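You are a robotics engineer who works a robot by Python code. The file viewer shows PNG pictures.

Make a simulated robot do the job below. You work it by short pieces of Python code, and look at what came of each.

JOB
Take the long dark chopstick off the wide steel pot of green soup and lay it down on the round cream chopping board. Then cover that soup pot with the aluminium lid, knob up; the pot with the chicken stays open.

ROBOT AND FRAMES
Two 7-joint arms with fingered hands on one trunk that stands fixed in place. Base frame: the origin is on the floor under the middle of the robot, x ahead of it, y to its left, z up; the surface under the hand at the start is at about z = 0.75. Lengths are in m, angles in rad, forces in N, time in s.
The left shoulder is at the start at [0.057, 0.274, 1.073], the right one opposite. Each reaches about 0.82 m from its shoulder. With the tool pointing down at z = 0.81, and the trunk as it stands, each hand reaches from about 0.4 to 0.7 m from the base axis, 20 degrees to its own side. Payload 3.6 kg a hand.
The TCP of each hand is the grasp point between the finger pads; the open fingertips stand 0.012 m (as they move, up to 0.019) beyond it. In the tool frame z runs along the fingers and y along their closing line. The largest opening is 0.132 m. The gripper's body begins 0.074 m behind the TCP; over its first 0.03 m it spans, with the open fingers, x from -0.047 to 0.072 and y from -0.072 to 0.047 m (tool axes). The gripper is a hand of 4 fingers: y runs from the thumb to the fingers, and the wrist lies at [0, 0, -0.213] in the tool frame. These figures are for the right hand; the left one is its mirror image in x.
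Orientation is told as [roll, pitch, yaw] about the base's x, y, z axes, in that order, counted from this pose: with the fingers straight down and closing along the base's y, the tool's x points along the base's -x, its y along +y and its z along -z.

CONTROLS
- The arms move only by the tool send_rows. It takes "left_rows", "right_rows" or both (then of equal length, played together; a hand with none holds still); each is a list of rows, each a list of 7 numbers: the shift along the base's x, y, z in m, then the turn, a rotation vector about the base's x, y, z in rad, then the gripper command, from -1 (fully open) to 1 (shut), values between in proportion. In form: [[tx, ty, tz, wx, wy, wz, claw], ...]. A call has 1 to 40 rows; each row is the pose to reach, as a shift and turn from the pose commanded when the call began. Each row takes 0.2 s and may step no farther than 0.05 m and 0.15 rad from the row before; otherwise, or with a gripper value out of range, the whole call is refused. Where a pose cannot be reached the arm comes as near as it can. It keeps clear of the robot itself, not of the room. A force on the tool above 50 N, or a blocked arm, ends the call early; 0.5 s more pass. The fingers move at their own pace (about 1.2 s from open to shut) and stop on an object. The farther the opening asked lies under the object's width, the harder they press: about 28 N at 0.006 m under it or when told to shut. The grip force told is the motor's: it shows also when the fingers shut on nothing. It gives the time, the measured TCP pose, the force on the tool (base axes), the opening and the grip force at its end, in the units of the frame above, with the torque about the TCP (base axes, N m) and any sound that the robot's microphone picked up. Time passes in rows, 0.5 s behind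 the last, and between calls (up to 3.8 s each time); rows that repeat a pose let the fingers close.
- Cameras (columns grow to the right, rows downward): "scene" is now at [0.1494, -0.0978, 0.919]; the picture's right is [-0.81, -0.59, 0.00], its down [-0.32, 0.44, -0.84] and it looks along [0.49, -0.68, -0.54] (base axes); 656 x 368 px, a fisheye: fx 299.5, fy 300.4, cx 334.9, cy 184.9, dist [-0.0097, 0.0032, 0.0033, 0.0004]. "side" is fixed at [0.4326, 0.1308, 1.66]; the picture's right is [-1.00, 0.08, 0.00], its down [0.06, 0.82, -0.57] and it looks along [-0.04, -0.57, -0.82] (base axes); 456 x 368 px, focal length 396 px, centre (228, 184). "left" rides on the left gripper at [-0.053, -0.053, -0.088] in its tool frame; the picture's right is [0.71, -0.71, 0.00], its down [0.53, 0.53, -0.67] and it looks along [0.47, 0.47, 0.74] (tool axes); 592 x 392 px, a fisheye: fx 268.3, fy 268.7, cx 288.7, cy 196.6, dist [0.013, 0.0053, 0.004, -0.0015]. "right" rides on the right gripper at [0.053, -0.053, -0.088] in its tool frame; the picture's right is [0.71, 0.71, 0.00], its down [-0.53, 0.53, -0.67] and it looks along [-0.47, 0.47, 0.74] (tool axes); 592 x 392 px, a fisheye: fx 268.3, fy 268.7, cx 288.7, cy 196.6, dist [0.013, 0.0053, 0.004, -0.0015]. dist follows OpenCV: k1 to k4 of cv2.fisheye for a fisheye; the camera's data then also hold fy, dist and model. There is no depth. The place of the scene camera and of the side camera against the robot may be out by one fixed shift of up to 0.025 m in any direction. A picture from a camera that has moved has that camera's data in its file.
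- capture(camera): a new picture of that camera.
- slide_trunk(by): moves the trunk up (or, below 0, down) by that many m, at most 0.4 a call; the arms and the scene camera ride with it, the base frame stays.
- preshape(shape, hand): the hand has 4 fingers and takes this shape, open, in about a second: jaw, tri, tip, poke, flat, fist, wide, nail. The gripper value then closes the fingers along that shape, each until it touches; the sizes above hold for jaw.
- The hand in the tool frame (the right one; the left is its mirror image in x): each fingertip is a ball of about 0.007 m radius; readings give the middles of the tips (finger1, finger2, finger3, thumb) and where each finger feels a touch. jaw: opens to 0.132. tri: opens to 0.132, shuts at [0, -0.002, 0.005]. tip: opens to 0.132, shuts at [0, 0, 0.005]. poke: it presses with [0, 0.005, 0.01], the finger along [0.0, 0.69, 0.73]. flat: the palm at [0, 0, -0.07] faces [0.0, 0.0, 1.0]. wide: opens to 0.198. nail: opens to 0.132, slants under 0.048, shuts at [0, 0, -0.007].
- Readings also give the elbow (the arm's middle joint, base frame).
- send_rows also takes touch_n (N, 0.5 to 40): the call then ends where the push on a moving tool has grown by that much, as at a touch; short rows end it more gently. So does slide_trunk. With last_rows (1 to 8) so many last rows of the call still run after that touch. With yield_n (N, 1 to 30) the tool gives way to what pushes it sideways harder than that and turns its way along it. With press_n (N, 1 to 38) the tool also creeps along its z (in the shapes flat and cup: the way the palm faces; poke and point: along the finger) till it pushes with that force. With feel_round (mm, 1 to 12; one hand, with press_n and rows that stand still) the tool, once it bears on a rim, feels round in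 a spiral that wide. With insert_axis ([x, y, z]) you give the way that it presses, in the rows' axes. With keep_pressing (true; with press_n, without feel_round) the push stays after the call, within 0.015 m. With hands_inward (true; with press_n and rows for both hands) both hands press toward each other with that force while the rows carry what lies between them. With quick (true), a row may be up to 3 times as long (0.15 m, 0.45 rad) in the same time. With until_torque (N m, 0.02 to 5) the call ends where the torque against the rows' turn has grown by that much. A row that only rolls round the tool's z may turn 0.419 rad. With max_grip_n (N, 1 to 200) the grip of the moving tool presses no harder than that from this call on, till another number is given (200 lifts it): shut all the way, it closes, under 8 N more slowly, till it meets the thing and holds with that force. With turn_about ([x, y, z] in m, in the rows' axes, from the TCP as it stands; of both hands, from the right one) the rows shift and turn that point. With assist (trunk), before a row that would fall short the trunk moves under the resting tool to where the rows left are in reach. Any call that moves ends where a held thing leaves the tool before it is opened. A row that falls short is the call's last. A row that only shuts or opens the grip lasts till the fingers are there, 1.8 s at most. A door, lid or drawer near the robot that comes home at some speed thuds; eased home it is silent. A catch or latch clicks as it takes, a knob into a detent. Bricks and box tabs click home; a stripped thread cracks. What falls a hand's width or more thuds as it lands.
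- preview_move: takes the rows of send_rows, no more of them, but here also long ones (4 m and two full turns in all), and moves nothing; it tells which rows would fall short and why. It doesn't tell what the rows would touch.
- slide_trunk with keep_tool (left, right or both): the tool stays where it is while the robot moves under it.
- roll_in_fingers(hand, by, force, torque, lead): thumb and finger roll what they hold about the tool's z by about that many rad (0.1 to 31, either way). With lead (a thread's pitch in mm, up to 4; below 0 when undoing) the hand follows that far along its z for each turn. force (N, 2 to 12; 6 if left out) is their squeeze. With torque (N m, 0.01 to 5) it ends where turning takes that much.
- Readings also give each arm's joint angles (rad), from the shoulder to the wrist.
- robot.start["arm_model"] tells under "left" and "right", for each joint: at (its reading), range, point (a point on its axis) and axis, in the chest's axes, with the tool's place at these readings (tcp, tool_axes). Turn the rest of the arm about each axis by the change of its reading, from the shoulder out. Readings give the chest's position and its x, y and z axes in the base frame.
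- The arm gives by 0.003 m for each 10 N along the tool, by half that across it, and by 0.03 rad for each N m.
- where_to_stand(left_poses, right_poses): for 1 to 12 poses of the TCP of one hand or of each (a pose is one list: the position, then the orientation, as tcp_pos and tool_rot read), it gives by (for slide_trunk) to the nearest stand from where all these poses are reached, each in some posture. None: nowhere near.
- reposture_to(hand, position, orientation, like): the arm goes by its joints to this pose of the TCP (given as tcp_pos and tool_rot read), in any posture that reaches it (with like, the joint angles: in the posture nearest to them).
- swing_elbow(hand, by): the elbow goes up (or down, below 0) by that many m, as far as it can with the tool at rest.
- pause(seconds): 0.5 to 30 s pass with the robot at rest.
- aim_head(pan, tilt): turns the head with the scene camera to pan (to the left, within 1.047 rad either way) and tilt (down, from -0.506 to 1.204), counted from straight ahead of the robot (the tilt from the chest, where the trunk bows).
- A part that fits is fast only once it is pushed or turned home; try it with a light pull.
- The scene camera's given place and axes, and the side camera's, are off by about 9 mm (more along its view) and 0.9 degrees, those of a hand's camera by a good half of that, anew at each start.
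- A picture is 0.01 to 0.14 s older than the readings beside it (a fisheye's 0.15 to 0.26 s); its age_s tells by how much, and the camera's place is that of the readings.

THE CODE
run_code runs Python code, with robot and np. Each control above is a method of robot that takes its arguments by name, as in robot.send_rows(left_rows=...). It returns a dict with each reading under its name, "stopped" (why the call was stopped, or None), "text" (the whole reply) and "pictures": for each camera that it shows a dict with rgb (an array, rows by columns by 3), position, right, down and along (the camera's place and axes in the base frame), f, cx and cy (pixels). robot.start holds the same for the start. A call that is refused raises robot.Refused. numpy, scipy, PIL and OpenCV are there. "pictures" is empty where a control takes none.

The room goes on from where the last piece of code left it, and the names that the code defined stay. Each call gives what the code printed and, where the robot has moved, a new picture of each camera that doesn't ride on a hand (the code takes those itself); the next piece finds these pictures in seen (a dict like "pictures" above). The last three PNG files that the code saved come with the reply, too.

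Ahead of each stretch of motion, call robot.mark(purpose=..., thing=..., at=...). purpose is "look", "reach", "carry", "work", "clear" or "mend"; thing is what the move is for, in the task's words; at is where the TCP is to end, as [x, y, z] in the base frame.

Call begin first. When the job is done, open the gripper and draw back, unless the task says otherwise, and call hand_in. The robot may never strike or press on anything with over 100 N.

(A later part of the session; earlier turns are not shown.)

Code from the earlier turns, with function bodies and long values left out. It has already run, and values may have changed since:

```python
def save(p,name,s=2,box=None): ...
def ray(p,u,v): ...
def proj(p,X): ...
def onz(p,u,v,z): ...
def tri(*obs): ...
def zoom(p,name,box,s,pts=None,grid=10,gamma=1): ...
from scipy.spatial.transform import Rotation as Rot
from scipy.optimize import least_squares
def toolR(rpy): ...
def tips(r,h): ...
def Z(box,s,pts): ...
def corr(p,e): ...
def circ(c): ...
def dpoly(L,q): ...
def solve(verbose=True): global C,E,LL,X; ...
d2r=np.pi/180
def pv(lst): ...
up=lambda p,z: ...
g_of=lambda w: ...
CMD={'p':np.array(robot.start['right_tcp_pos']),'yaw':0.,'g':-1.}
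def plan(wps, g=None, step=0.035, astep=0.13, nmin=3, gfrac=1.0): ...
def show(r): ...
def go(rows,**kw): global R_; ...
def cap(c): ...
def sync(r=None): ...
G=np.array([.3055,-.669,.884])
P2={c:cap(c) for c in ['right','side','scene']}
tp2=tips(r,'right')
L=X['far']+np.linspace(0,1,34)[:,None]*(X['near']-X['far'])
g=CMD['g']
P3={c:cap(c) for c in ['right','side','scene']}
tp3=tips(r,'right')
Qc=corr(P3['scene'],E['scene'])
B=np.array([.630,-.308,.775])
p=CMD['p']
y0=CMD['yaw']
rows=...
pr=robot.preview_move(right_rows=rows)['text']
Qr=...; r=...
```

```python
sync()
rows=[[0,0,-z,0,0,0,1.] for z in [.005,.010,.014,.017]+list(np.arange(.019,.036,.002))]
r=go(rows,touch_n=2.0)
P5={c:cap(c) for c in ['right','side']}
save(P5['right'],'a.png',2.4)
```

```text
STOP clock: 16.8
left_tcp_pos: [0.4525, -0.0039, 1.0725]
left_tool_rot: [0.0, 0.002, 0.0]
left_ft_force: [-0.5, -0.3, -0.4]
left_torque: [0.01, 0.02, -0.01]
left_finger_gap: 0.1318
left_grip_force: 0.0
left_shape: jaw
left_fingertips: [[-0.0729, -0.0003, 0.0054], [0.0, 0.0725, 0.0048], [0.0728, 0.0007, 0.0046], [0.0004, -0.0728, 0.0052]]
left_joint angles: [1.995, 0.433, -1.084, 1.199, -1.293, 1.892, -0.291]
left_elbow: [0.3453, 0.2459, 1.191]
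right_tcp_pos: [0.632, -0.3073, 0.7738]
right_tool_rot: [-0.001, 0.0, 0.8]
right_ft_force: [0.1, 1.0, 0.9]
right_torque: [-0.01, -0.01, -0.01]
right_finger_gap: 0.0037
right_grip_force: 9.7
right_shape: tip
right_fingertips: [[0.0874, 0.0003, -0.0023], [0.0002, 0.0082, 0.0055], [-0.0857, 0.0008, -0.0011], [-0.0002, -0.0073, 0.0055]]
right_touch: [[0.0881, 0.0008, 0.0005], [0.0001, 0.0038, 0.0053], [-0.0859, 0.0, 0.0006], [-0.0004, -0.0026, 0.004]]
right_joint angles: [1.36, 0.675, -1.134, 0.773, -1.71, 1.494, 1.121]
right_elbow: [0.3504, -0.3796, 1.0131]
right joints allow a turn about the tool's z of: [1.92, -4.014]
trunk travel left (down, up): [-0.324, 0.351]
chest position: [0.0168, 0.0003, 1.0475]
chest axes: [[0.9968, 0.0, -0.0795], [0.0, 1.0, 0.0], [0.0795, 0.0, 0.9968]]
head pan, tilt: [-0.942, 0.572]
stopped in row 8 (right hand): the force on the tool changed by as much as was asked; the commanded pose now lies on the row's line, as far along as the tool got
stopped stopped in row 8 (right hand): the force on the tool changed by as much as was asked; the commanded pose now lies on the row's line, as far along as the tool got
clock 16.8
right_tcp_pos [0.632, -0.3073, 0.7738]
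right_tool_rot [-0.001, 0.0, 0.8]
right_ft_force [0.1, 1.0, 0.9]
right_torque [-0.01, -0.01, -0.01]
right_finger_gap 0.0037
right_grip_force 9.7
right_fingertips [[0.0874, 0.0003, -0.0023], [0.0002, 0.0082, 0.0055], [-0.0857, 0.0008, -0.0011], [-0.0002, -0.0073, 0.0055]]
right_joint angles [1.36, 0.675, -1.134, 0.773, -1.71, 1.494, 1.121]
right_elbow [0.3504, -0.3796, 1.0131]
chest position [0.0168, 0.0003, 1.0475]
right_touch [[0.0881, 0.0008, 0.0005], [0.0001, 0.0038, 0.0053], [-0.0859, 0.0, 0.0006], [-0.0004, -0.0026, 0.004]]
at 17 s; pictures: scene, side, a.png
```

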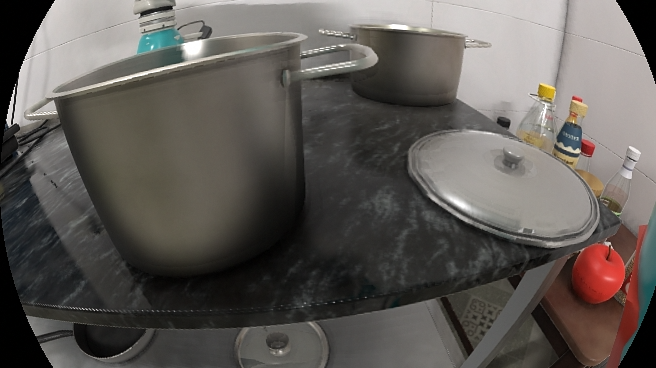

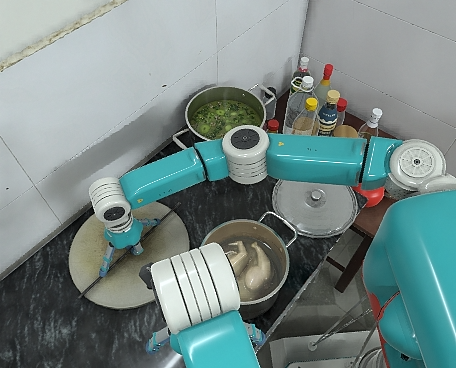

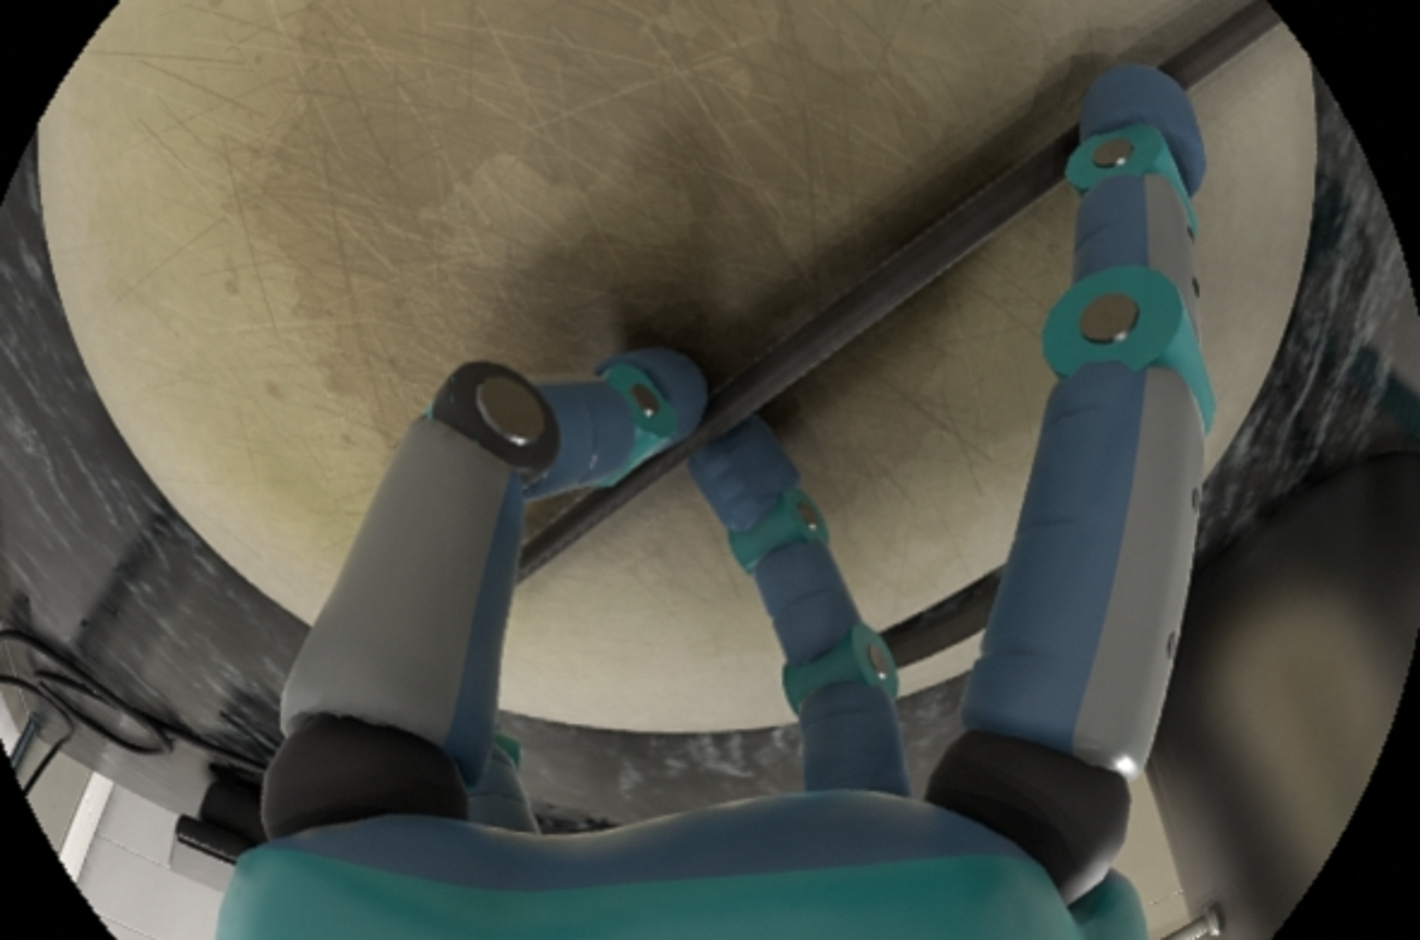

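```python
sync(); CMD['g']=1.
robot.mark(purpose='clear',thing='long dark chopstick',at=[.630,-.308,.82])
rows=[[0,0,0,0,0,0,g_of(w)] for w in (.006,.011,.018,.026)]+[[0,0,z,0,0,0,g_of(w)] for z,w in ((.006,.032),(.022,.04),(.04,.048),(.048,.055))]
r=go(rows)
P6={c:cap(c) for c in ['right','side']}; R6=r
save(P6['right'],'a.png',2); zoom(P6['side'],'b.png',(50,160,230,330),6,gamma=.8)
AM=robot.start['arm_model']['right']
def fk(q,cp,cR):
    R=np.eye(3); t=np.zeros(3); pts=[]
    for i in range(7):
        a=np.array(AM['axis'][i]); a/=np.linalg.norm(a); p=np.array(AM['point'][i])
        pts.append(cp+cR@(R@p+t))
        Ri=Rot.from_rotvec(a*(q[i]-AM['at'][i])).as_matrix()
        t=R@(p-Ri@p)+t; R=R@Ri
    return cp+cR@(R@np.array(AM['tcp'])+t), cR@R@np.array(AM['tool_axes']).T, np.array(pts)
cp=np.array(r['chest position']); cR=np.array(r['chest axes']).T
print(fk(r['right_joint angles'],cp,cR)[0],r['right_tcp_pos'])
rg=np.array(AM['range'])
def ik(p,yaw,q0,cp,cR,m=.05):
    Rt=toolR([0,0,yaw])
    def f(q):
        a,R,_=fk(q,cp,cR); return np.r_[a-p,.2*Rot.from_matrix(R@Rt.T).as_rotvec(),.002*(q-q0)]
    s=least_squares(f,np.clip(q0,rg[:,0]+m+1e-3,rg[:,1]-m-1e-3),bounds=(rg[:,0]+m,rg[:,1]-m))
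    return s.x,np.linalg.norm(s.fun[:6])
for dz in (.1,.15,.2,.25,.3):
    q=np.array(r['right_joint angles']); print('dz',dz)
    for p in [(.63,-.308,.82+dz),(.45,-.38,.97),(.28,-.42,.93),(.154,-.418,.85),(.154,-.418,.777),(.17,-.43,.85),(.23,-.49,.92),(.375,-.64,.94),(.375,-.64,.895)]:
        q,e=ik(np.array(p),.8,q,cp+[0,0,dz],cR); print(p,round(e,4),q.round(2),fk(q,cp+[0,0,dz],cR)[2][3].round(2))
```

```text
stopped None
clock 19.7
right_tcp_pos [0.6317, -0.3094, 0.8219]
right_tool_rot [-0.001, 0.0, 0.8]
right_ft_force [0.5, 0.8, 0.5]
right_torque [-0.01, 0.0, -0.01]
right_finger_gap 0.0552
right_grip_force 0.0
right_fingertips [[0.0876, 0.0002, -0.0034], [0.0, 0.0344, 0.0054], [-0.0903, -0.0008, -0.0049], [0.0003, -0.0342, 0.0054]]
right_joint angles [1.422, 0.719, -1.121, 0.817, -1.688, 1.574, 1.141]
right_elbow [0.3507, -0.3838, 1.0387]
chest position [0.0169, 0.0003, 1.0475]
[ 0.63010956 -0.30829657  0.8247535 ] [0.6317, -0.3094, 0.8219]
dz 0.1
(0.63, -0.308, 0.9199999999999999) 0.0 [ 1.42  0.71 -1.12  0.81 -1.69  1.57  1.14] [ 0.35 -0.38  1.14]
(0.45, -0.38, 0.97) 0.0 [ 1.22  1.41 -1.05  1.85 -1.49  1.55  1.49] [ 0.21 -0.55  1.19]
(0.28, -0.42, 0.93) 0.0 [ 1.04  1.97 -1.22  2.42 -1.5   1.15  1.5 ] [ 0.06 -0.58  1.26]
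(0.154, -0.418, 0.85) 0.033 [-0.66  2.52 -0.36  2.46 -1.94  0.14  1.86] [ 0.17 -0.49  1.34]
(0.154, -0.418, 0.777) 0.0048 [-0.67  1.44 -0.06  2.46 -2.22  1.13  1.55] [-0.04 -0.59  1.13]
(0.17, -0.43, 0.85) 0.015 [-1.1   1.63  0.56  2.46 -1.84  1.07  1.46] [-0.02 -0.59  1.21]
(0.23, -0.49, 0.92) 0.0 [-1.03  1.55  0.87  2.3  -1.58  1.34  1.22] [-0.04 -0.59  1.2 ]
(0.375, -0.64, 0.94) 0.0001 [-1.1   2.11  0.67  1.34 -1.01  1.14  0.56] [ 0.12 -0.56  1.26]
(0.375, -0.64, 0.895) 0.0001 [-1.1   2.25  0.4   1.32 -0.76  0.92  0.44] [ 0.15 -0.54  1.27]
dz 0.15
(0.63, -0.308, 0.97) 0.0 [ 1.42  0.71 -1.12  0.81 -1.69  1.57  1.14] [ 0.35 -0.38  1.19]
(0.45, -0.38, 0.97) 0.0 [ 1.13  1.38 -1.08  1.85 -1.57  1.46  1.49] [ 0.22 -0.55  1.21]
(0.28, -0.42, 0.93) 0.0 [ 0.9   1.87 -1.25  2.39 -1.67  1.07  1.58] [ 0.09 -0.58  1.28]
(0.154, -0.418, 0.85) 0.0095 [-1.1   1.98  0.21  2.46 -2.22  0.7   1.9 ] [ 0.07 -0.58  1.29]
(0.154, -0.418, 0.777) 0.0531 [-1.1   2.07  0.    2.39 -2.53  0.43  2.14] [ 0.09 -0.57  1.3 ]
(0.17, -0.43, 0.85) 0.0 [-0.91  2.23 -0.06  2.46 -2.39  0.51  2.19] [ 0.13 -0.55  1.32]
(0.23, -0.49, 0.92) 0.0002 [-0.21  2.32 -0.55  2.32 -1.4   0.47  1.23] [ 0.1  -0.52  1.39]
(0.375, -0.64, 0.94) 0.0001 [ 0.41  1.67 -0.6   1.44 -1.42  1.3   0.69] [ 0.1  -0.59  1.22]
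(0.375, -0.64, 0.895) 0.0 [ 0.39  1.59 -0.63  1.4  -1.48  1.24  0.69] [ 0.1  -0.59  1.2 ]
dz 0.2
(0.63, -0.308, 1.02) 0.0 [ 1.42  0.71 -1.12  0.81 -1.69  1.57  1.14] [ 0.35 -0.38  1.24]
(0.45, -0.38, 0.97) 0.0 [ 1.05  1.33 -1.12  1.82 -1.65  1.38  1.49] [ 0.22 -0.55  1.24]
(0.28, -0.42, 0.93) 0.0 [ 0.78  1.76 -1.26  2.33 -1.83  1.01  1.64] [ 0.1  -0.59  1.3 ]
(0.154, -0.418, 0.85) 0.0002 [ 0.34  1.75 -1.36  2.46 -2.49  0.8   2.  ] [ 0.07 -0.59  1.28]
(0.154, -0.418, 0.777) 0.0 [ 0.28  1.53 -1.39  2.25 -2.6   0.79  2.02] [ 0.08 -0.59  1.21]
(0.17, -0.43, 0.85) 0.0 [ 0.37  1.76 -1.35  2.41 -2.39  0.78  1.92] [ 0.07 -0.59  1.28]
(0.23, -0.49, 0.92) 0.0001 [ 0.53  1.98 -1.24  2.29 -1.78  0.74  1.4 ] [ 0.06 -0.58  1.35]
(0.375, -0.64, 0.94) 0.0001 [ 0.7   1.66 -1.1   1.41 -1.34  1.1   0.67] [ 0.12 -0.59  1.28]
(0.375, -0.64, 0.895) 0.0 [ 0.66  1.58 -1.12  1.35 -1.37  1.03  0.66] [ 0.13 -0.58  1.25]
dz 0.25
(0.63, -0.308, 1.0699999999999998) 0.0 [ 1.42  0.71 -1.12  0.81 -1.69  1.57  1.14] [ 0.35 -0.38  1.29]
(0.45, -0.38, 0.97) 0.0 [ 0.98  1.26 -1.14  1.76 -1.73  1.3   1.49] [ 0.22 -0.54  1.26]
(0.28, -0.42, 0.93) 0.0 [ 0.67  1.64 -1.26  2.25 -1.97  0.97  1.68] [ 0.12 -0.59  1.32]
(0.154, -0.418, 0.85) 0.0 [ 0.27  1.6  -1.34  2.32 -2.56  0.81  2.  ] [ 0.08 -0.59  1.28]
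(0.154, -0.418, 0.777) 0.0 [ 0.23  1.39 -1.37  2.08 -2.63  0.76  1.99] [ 0.08 -0.58  1.22]
(0.17, -0.43, 0.85) 0.0 [ 0.31  1.61 -1.34  2.27 -2.48  0.77  1.93] [ 0.08 -0.59  1.28]
(0.23, -0.49, 0.92) 0.0001 [ 0.45  1.83 -1.25  2.2  -1.94  0.71  1.49] [ 0.08 -0.59  1.36]
(0.375, -0.64, 0.94) 0.0001 [ 0.62  1.56 -1.06  1.34 -1.4   1.04  0.66] [ 0.13 -0.58  1.29]
(0.375, -0.64, 0.895) 0.0 [ 0.59  1.46 -1.08  1.24 -1.42  0.98  0.64] [ 0.14 -0.58  1.26]
dz 0.3
(0.63, -0.308, 1.1199999999999999) 0.0 [ 1.42  0.71 -1.12  0.81 -1.69  1.57  1.14] [ 0.35 -0.38  1.34]
(0.45, -0.38, 0.97) 0.0 [ 0.91  1.19 -1.17  1.68 -1.81  1.23  1.47] [ 0.23 -0.53  1.29]
(0.28, -0.42, 0.93) 0.0 [ 0.57  1.52 -1.25  2.14 -2.08  0.94  1.7 ] [ 0.13 -0.58  1.32]
(0.154, -0.418, 0.85) 0.0 [ 0.19  1.45 -1.29  2.16 -2.6   0.79  1.96] [ 0.07 -0.59  1.28]
(0.154, -0.418, 0.777) 0.0 [ 0.18  1.25 -1.33  1.89 -2.64  0.72  1.93] [ 0.07 -0.57  1.22]
(0.17, -0.43, 0.85) 0.0 [ 0.23  1.46 -1.3   2.11 -2.53  0.76  1.91] [ 0.08 -0.59  1.29]
(0.23, -0.49, 0.92) 0.0 [ 0.38  1.68 -1.24  2.09 -2.05  0.7   1.53] [ 0.08 -0.59  1.36]
(0.375, -0.64, 0.94) 0.0001 [ 0.54  1.43 -1.01  1.23 -1.46  1.01  0.64] [ 0.14 -0.58  1.3 ]
(0.375, -0.64, 0.895) 0.0 [ 0.53  1.32 -1.03  1.09 -1.48  0.96  0.58] [ 0.15 -0.57  1.27]
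at 20 s; pictures: scene, side, a.png, b.png
```

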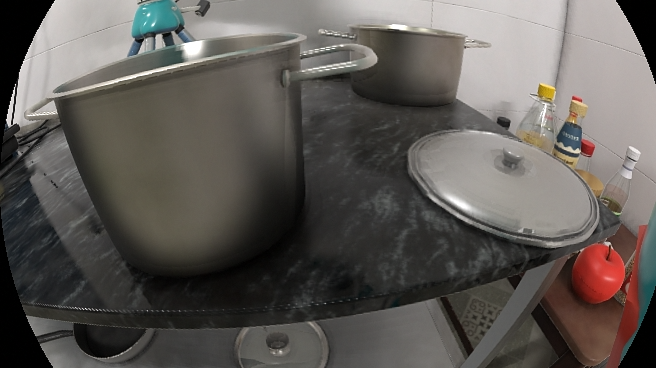

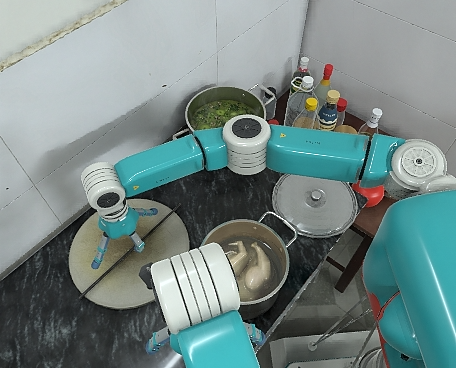

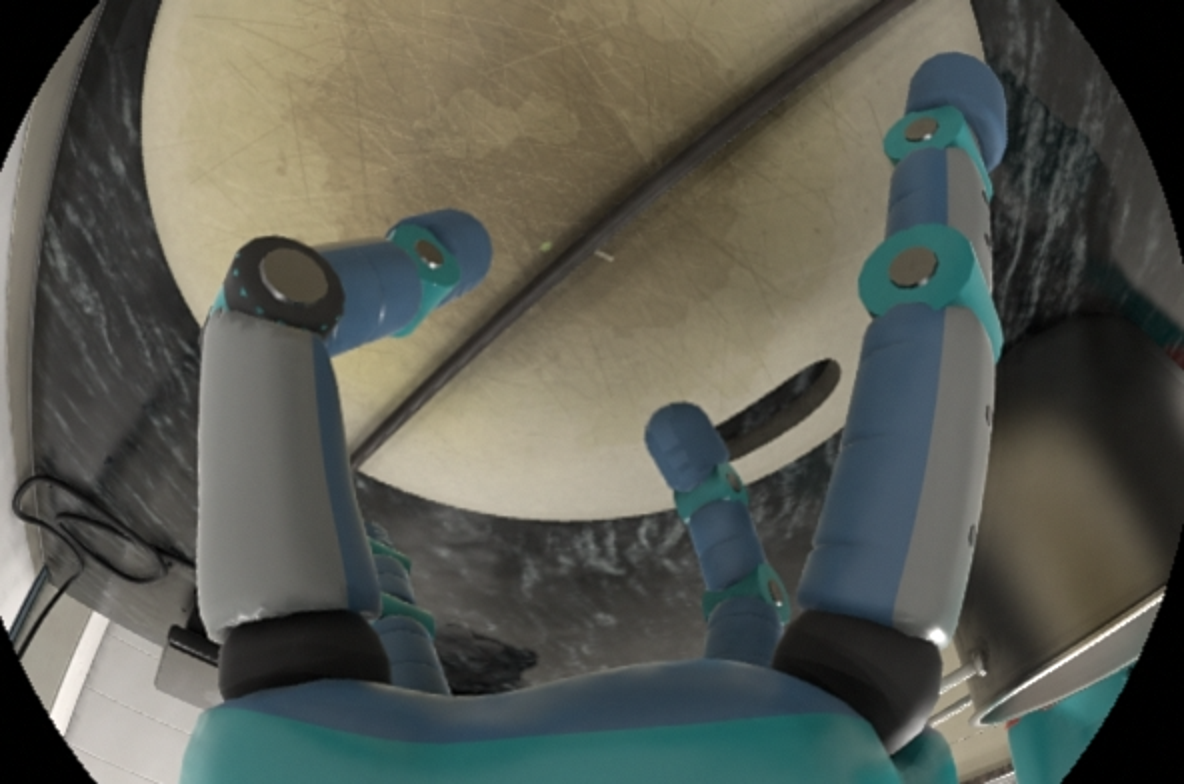

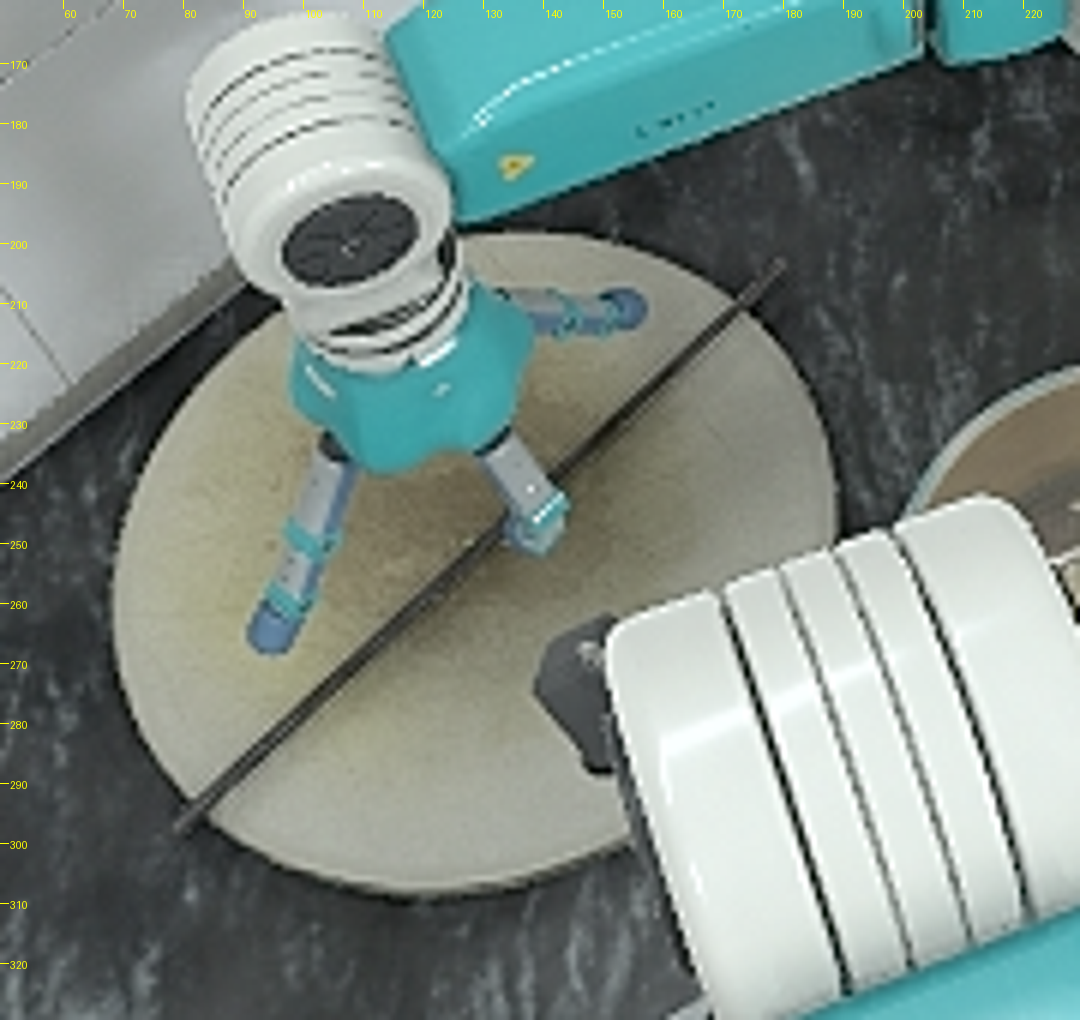

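```python
robot.mark(purpose='reach',thing='aluminium lid',at=[.154,-.418,.779])
r=robot.slide_trunk(by=.27,keep_tool='left'); R_=r; print(r['text'])
P7={c:cap(c) for c in ['right','side','scene']}; R7=r
save(P7['scene'],'a.png',2.2); save(P7['side'],'b.png',2.5)
```

```text
clock: 24.2
left_tcp_pos: [0.4532, -0.005, 1.0715]
left_tool_rot: [0.0, 0.002, 0.0]
left_ft_force: [-0.4, -1.0, 0.0]
left_torque: [0.04, -0.03, -0.01]
left_finger_gap: 0.1318
left_grip_force: 0.1
left_shape: jaw
left_fingertips: [[-0.0729, -0.0003, 0.0054], [0.0, 0.0725, 0.0048], [0.0728, 0.0007, 0.0046], [0.0004, -0.0728, 0.0052]]
left_joint angles: [1.504, 0.34, -1.358, 1.379, -1.606, 1.473, -0.248]
left_elbow: [0.3518, 0.2679, 1.3122]
right_tcp_pos: [0.6307, -0.3076, 1.0907]
right_tool_rot: [-0.001, 0.0, 0.8]
right_ft_force: [-0.4, -0.4, 0.7]
right_torque: [0.01, 0.0, 0.0]
right_finger_gap: 0.0554
right_grip_force: 0.0
right_shape: tip
right_fingertips: [[0.0876, 0.0002, -0.0034], [0.0, 0.0344, 0.0054], [-0.0903, -0.0008, -0.0049], [0.0003, -0.0342, 0.0054]]
right_joint angles: [1.422, 0.607, -1.25, 0.597, -1.592, 1.525, 1.031]
right_elbow: [0.3445, -0.3537, 1.3182]
trunk travel left (down, up): [-0.594, 0.081]
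chest position: [0.0022, -0.0001, 1.3171]
chest axes: [[1.0, 0.0, -0.0028], [0.0, 1.0, 0.0001], [0.0028, -0.0001, 1.0]]
head pan, tilt: [-0.942, 0.572]
at 24 s; pictures: scene, side, a.png, b.png
```

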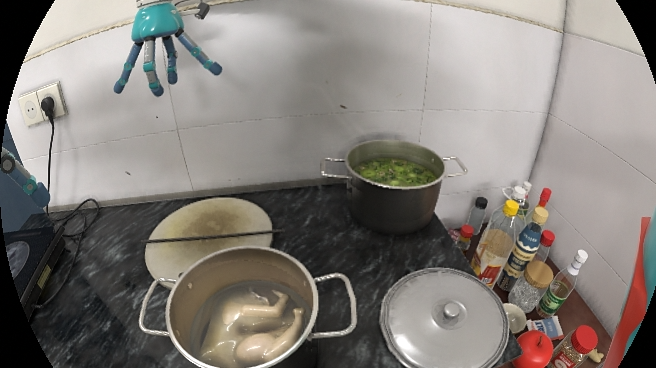

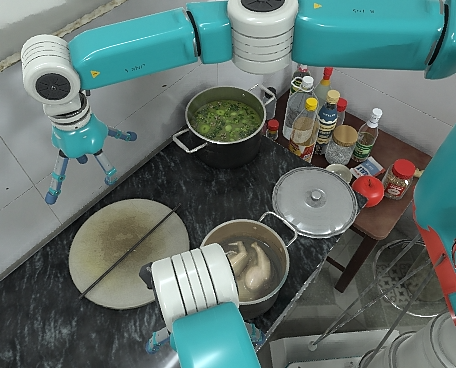

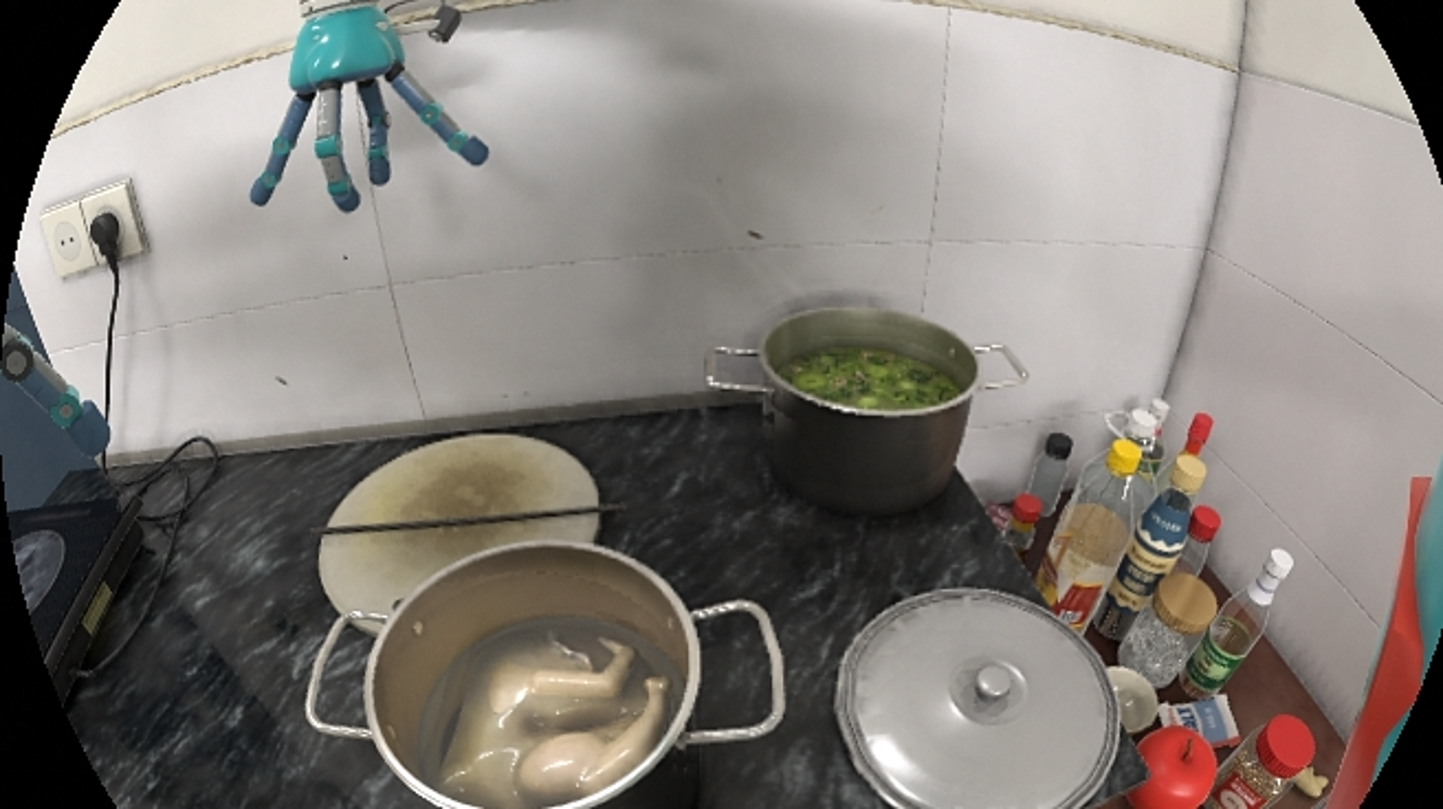

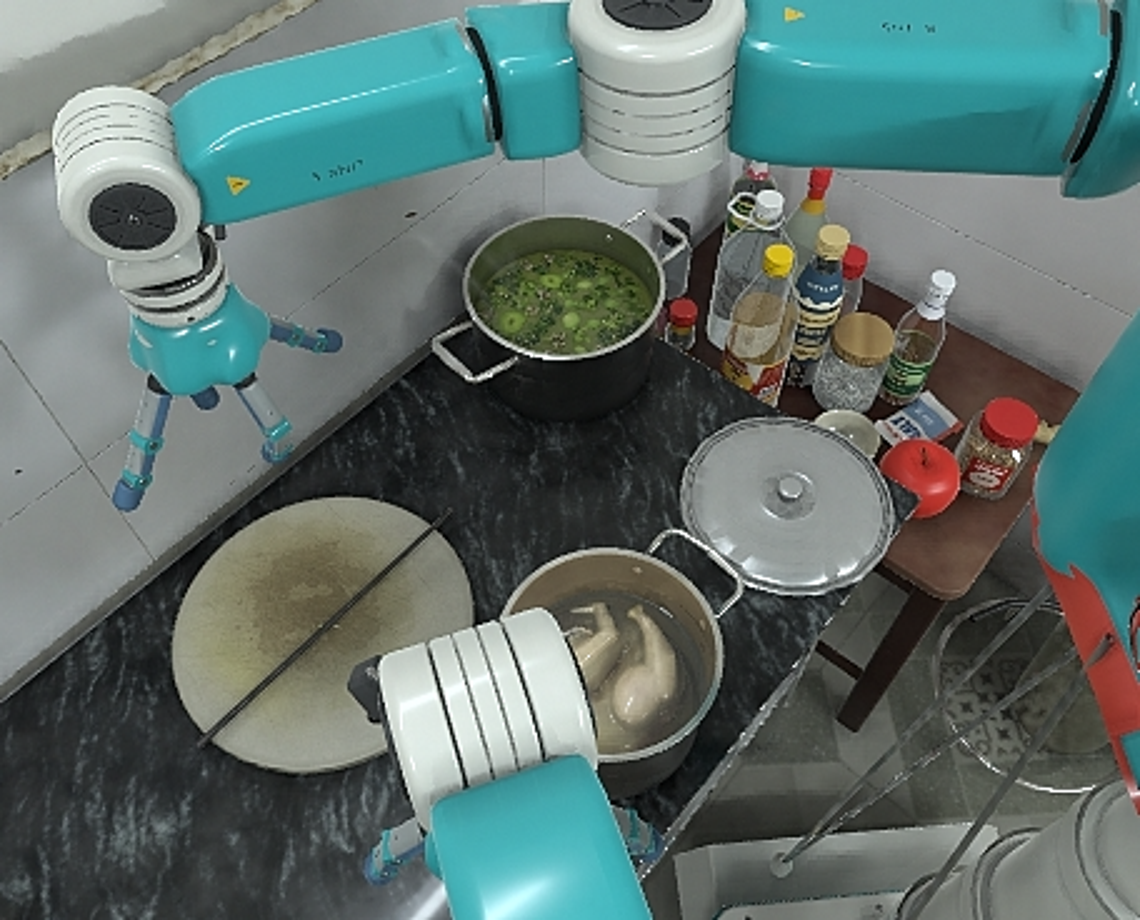

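```python
Qc=corr(P7['scene'],E['scene']); Qs=corr(P7['side'],E['side'])
print('yellow cap',tri((Qc,1125/2.2-.5,449/2.2-.5),(Qs,311,102)))
print('cream cap',tri((Qc,1190/2.2-.5,464/2.2-.5),(Qs,333,93.5)))
print('white cap',tri((Qc,1143/2.2-.5,416/2.2-.5),(Qs,307.5,79)))
print('handle1',tri((Qc,750/2.2-.5,606/2.2-.5),(Qs,268.5,211.7)))
print('handle2',tri((Qc,772/2.2-.5,724/2.2-.5),(Qs,295.5,232.5)))
print('wall mark',tri((Qc,756/2.2-.5,234/2.2-.5),(Qs,163.7,85.3)))
pts=np.r_[proj(Qc,circ(C['soup'])[::8]),proj(Qc,circ(C['lid'])[::8]),proj(Qc,X['knob'])]
zoom(P7['scene'],'a.png',(310,120,480,240),8,pts=pts)
zoom(P7['scene'],'b.png',(370,255,520,368),8,pts=pts)
sync()
K=np.array([.154,-.418,.779])
y=CMD['yaw']
rowsA=plan([[.45,-.375,1.04,y],[.23,-.413,.92,y],[K[0]+.004,K[1],.85,y],[K[0],K[1],.82,y]],g=g_of(.055),step=.04)
print(len(rowsA),robot.preview_move(right_rows=rowsA)['text'])
rest=[[*K,y],[K[0],K[1],.83,y],[.18,-.44,.90,y-.1],[.25,-.50,.93,y-.3],[.37,-.635,.93,0],[.3745,-.6395,.895,0]]
print(robot.preview_move(right_rows=rowsA+[[*(np.array(w[:3])-CMD['p']),0,0,w[3]-y,0] for w in rest])['text'])
```

```text
yellow cap (array([ 0.11051276, -0.72360592,  0.81376056]), [0.0006, 0.0006])
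cream cap (array([ 0.02786253, -0.77427966,  0.79509197]), [0.0, 0.0])
white cap (array([ 0.09213295, -0.8518422 ,  0.79030275]), [0.0, 0.0])
handle1 (array([ 0.30063031, -0.32230291,  0.8699707 ]), [0.0006, 0.0006])
handle2 (array([ 0.24754587, -0.26623398,  0.86487565]), [0.002, 0.002])
wall mark (array([ 0.53034362, -0.66817542,  0.95392403]), [0.0008, 0.0008])
17 every row is in reach
right fingertips at the last pose, as now bent (base frame): [[0.091, -0.482, 0.824], [0.129, -0.395, 0.816], [0.217, -0.354, 0.825], [0.178, -0.442, 0.816]]
every row is in reach
right fingertips at the last pose, as now bent (base frame): [[0.285, -0.64, 0.899], [0.374, -0.606, 0.891], [0.464, -0.641, 0.9], [0.374, -0.674, 0.891]]
at 24 s; pictures: scene, side, a.png, b.png
```

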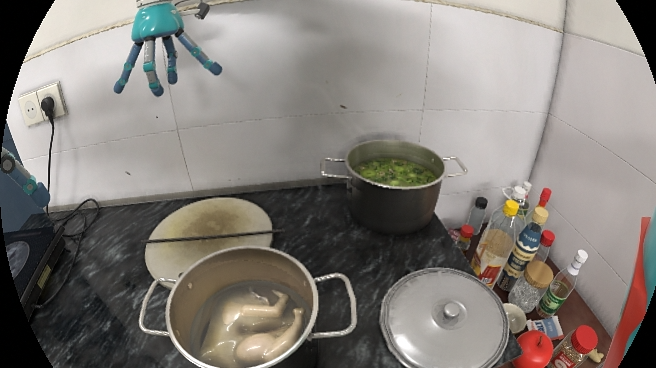

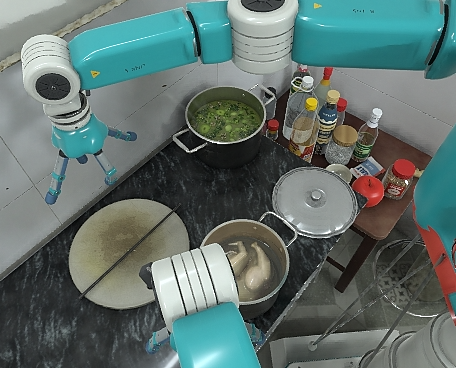

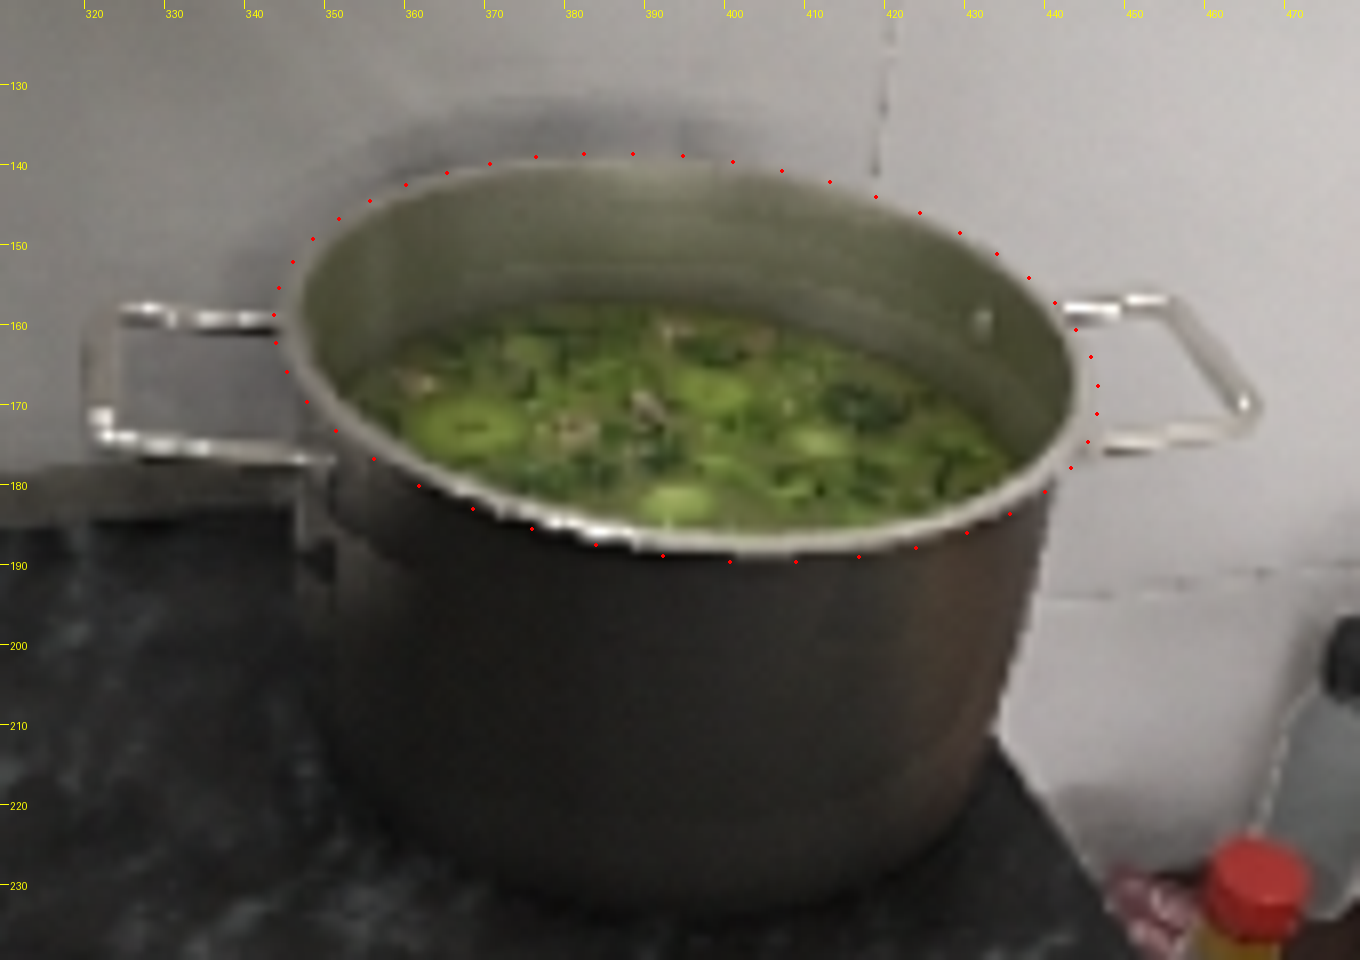

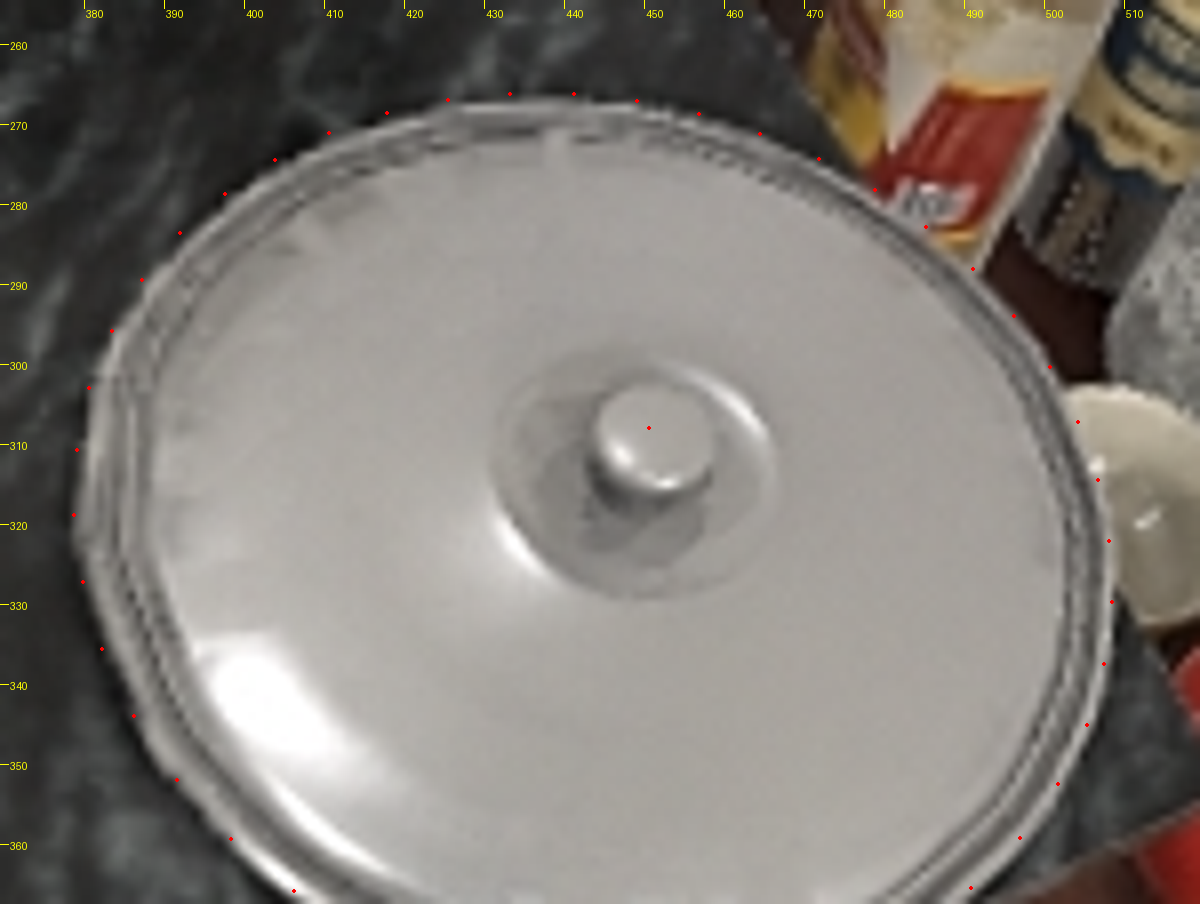

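```python
robot.mark(purpose='reach',thing='aluminium lid',at=K.tolist())
r=robot.preshape(shape='jaw',hand='right'); R_=r; sync(); CMD['g']=-1.
y=CMD['yaw']
rowsA=plan([[.45,-.375,1.04,y],[.23,-.413,.92,y],[K[0]+.004,K[1],.85,y],[K[0],K[1],.812,y]],g=g_of(.052),step=.04,gfrac=.85)
r=go(rowsA)
P8={c:cap(c) for c in ['right','side','scene']}; R8=r
tp8=tips(r,'right'); print(tp8)
Qr=corr(P8['right'],E['right'])
zoom(P8['right'],'a.png',(0,0,592,392),2.4,pts=np.r_[proj(Qr,circ(C['lid'])[::6]),proj(Qr,X['knob']),proj(Qr,circ([*X['knob']-[0,0,.002],.012])[::30])],grid=20); save(P8['side'],'b.png',2.5); save(P8['scene'],'c.png',2)
```

```text
stopped None
clock 29.6
right_tcp_pos [0.153, -0.4155, 0.8142]
right_tool_rot [-0.001, 0.0, 0.8]
right_ft_force [-0.6, 0.0, -0.4]
right_torque [0.0, 0.0, 0.03]
right_finger_gap 0.0513
right_grip_force 0.0
right_fingertips [[0.0324, 0.0001, 0.0052], [-0.0004, 0.0331, 0.0056], [-0.0315, 0.0001, 0.005], [-0.0004, -0.0331, 0.0053]]
right_joint angles [0.34, 1.424, -1.527, 2.128, -2.602, 0.766, 2.033]
right_elbow [0.083, -0.5839, 1.2553]
chest position [0.0021, 0.0005, 1.3158]
[[ 0.1303587  -0.43867629  0.8089999 ]
 [ 0.12953823 -0.39215598  0.8085669 ]
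 [ 0.17487811 -0.3928371   0.8091999 ]
 [ 0.17702696 -0.43827773  0.8089331 ]]
at 30 s; pictures: scene, side, a.png, b.png, c.png
```

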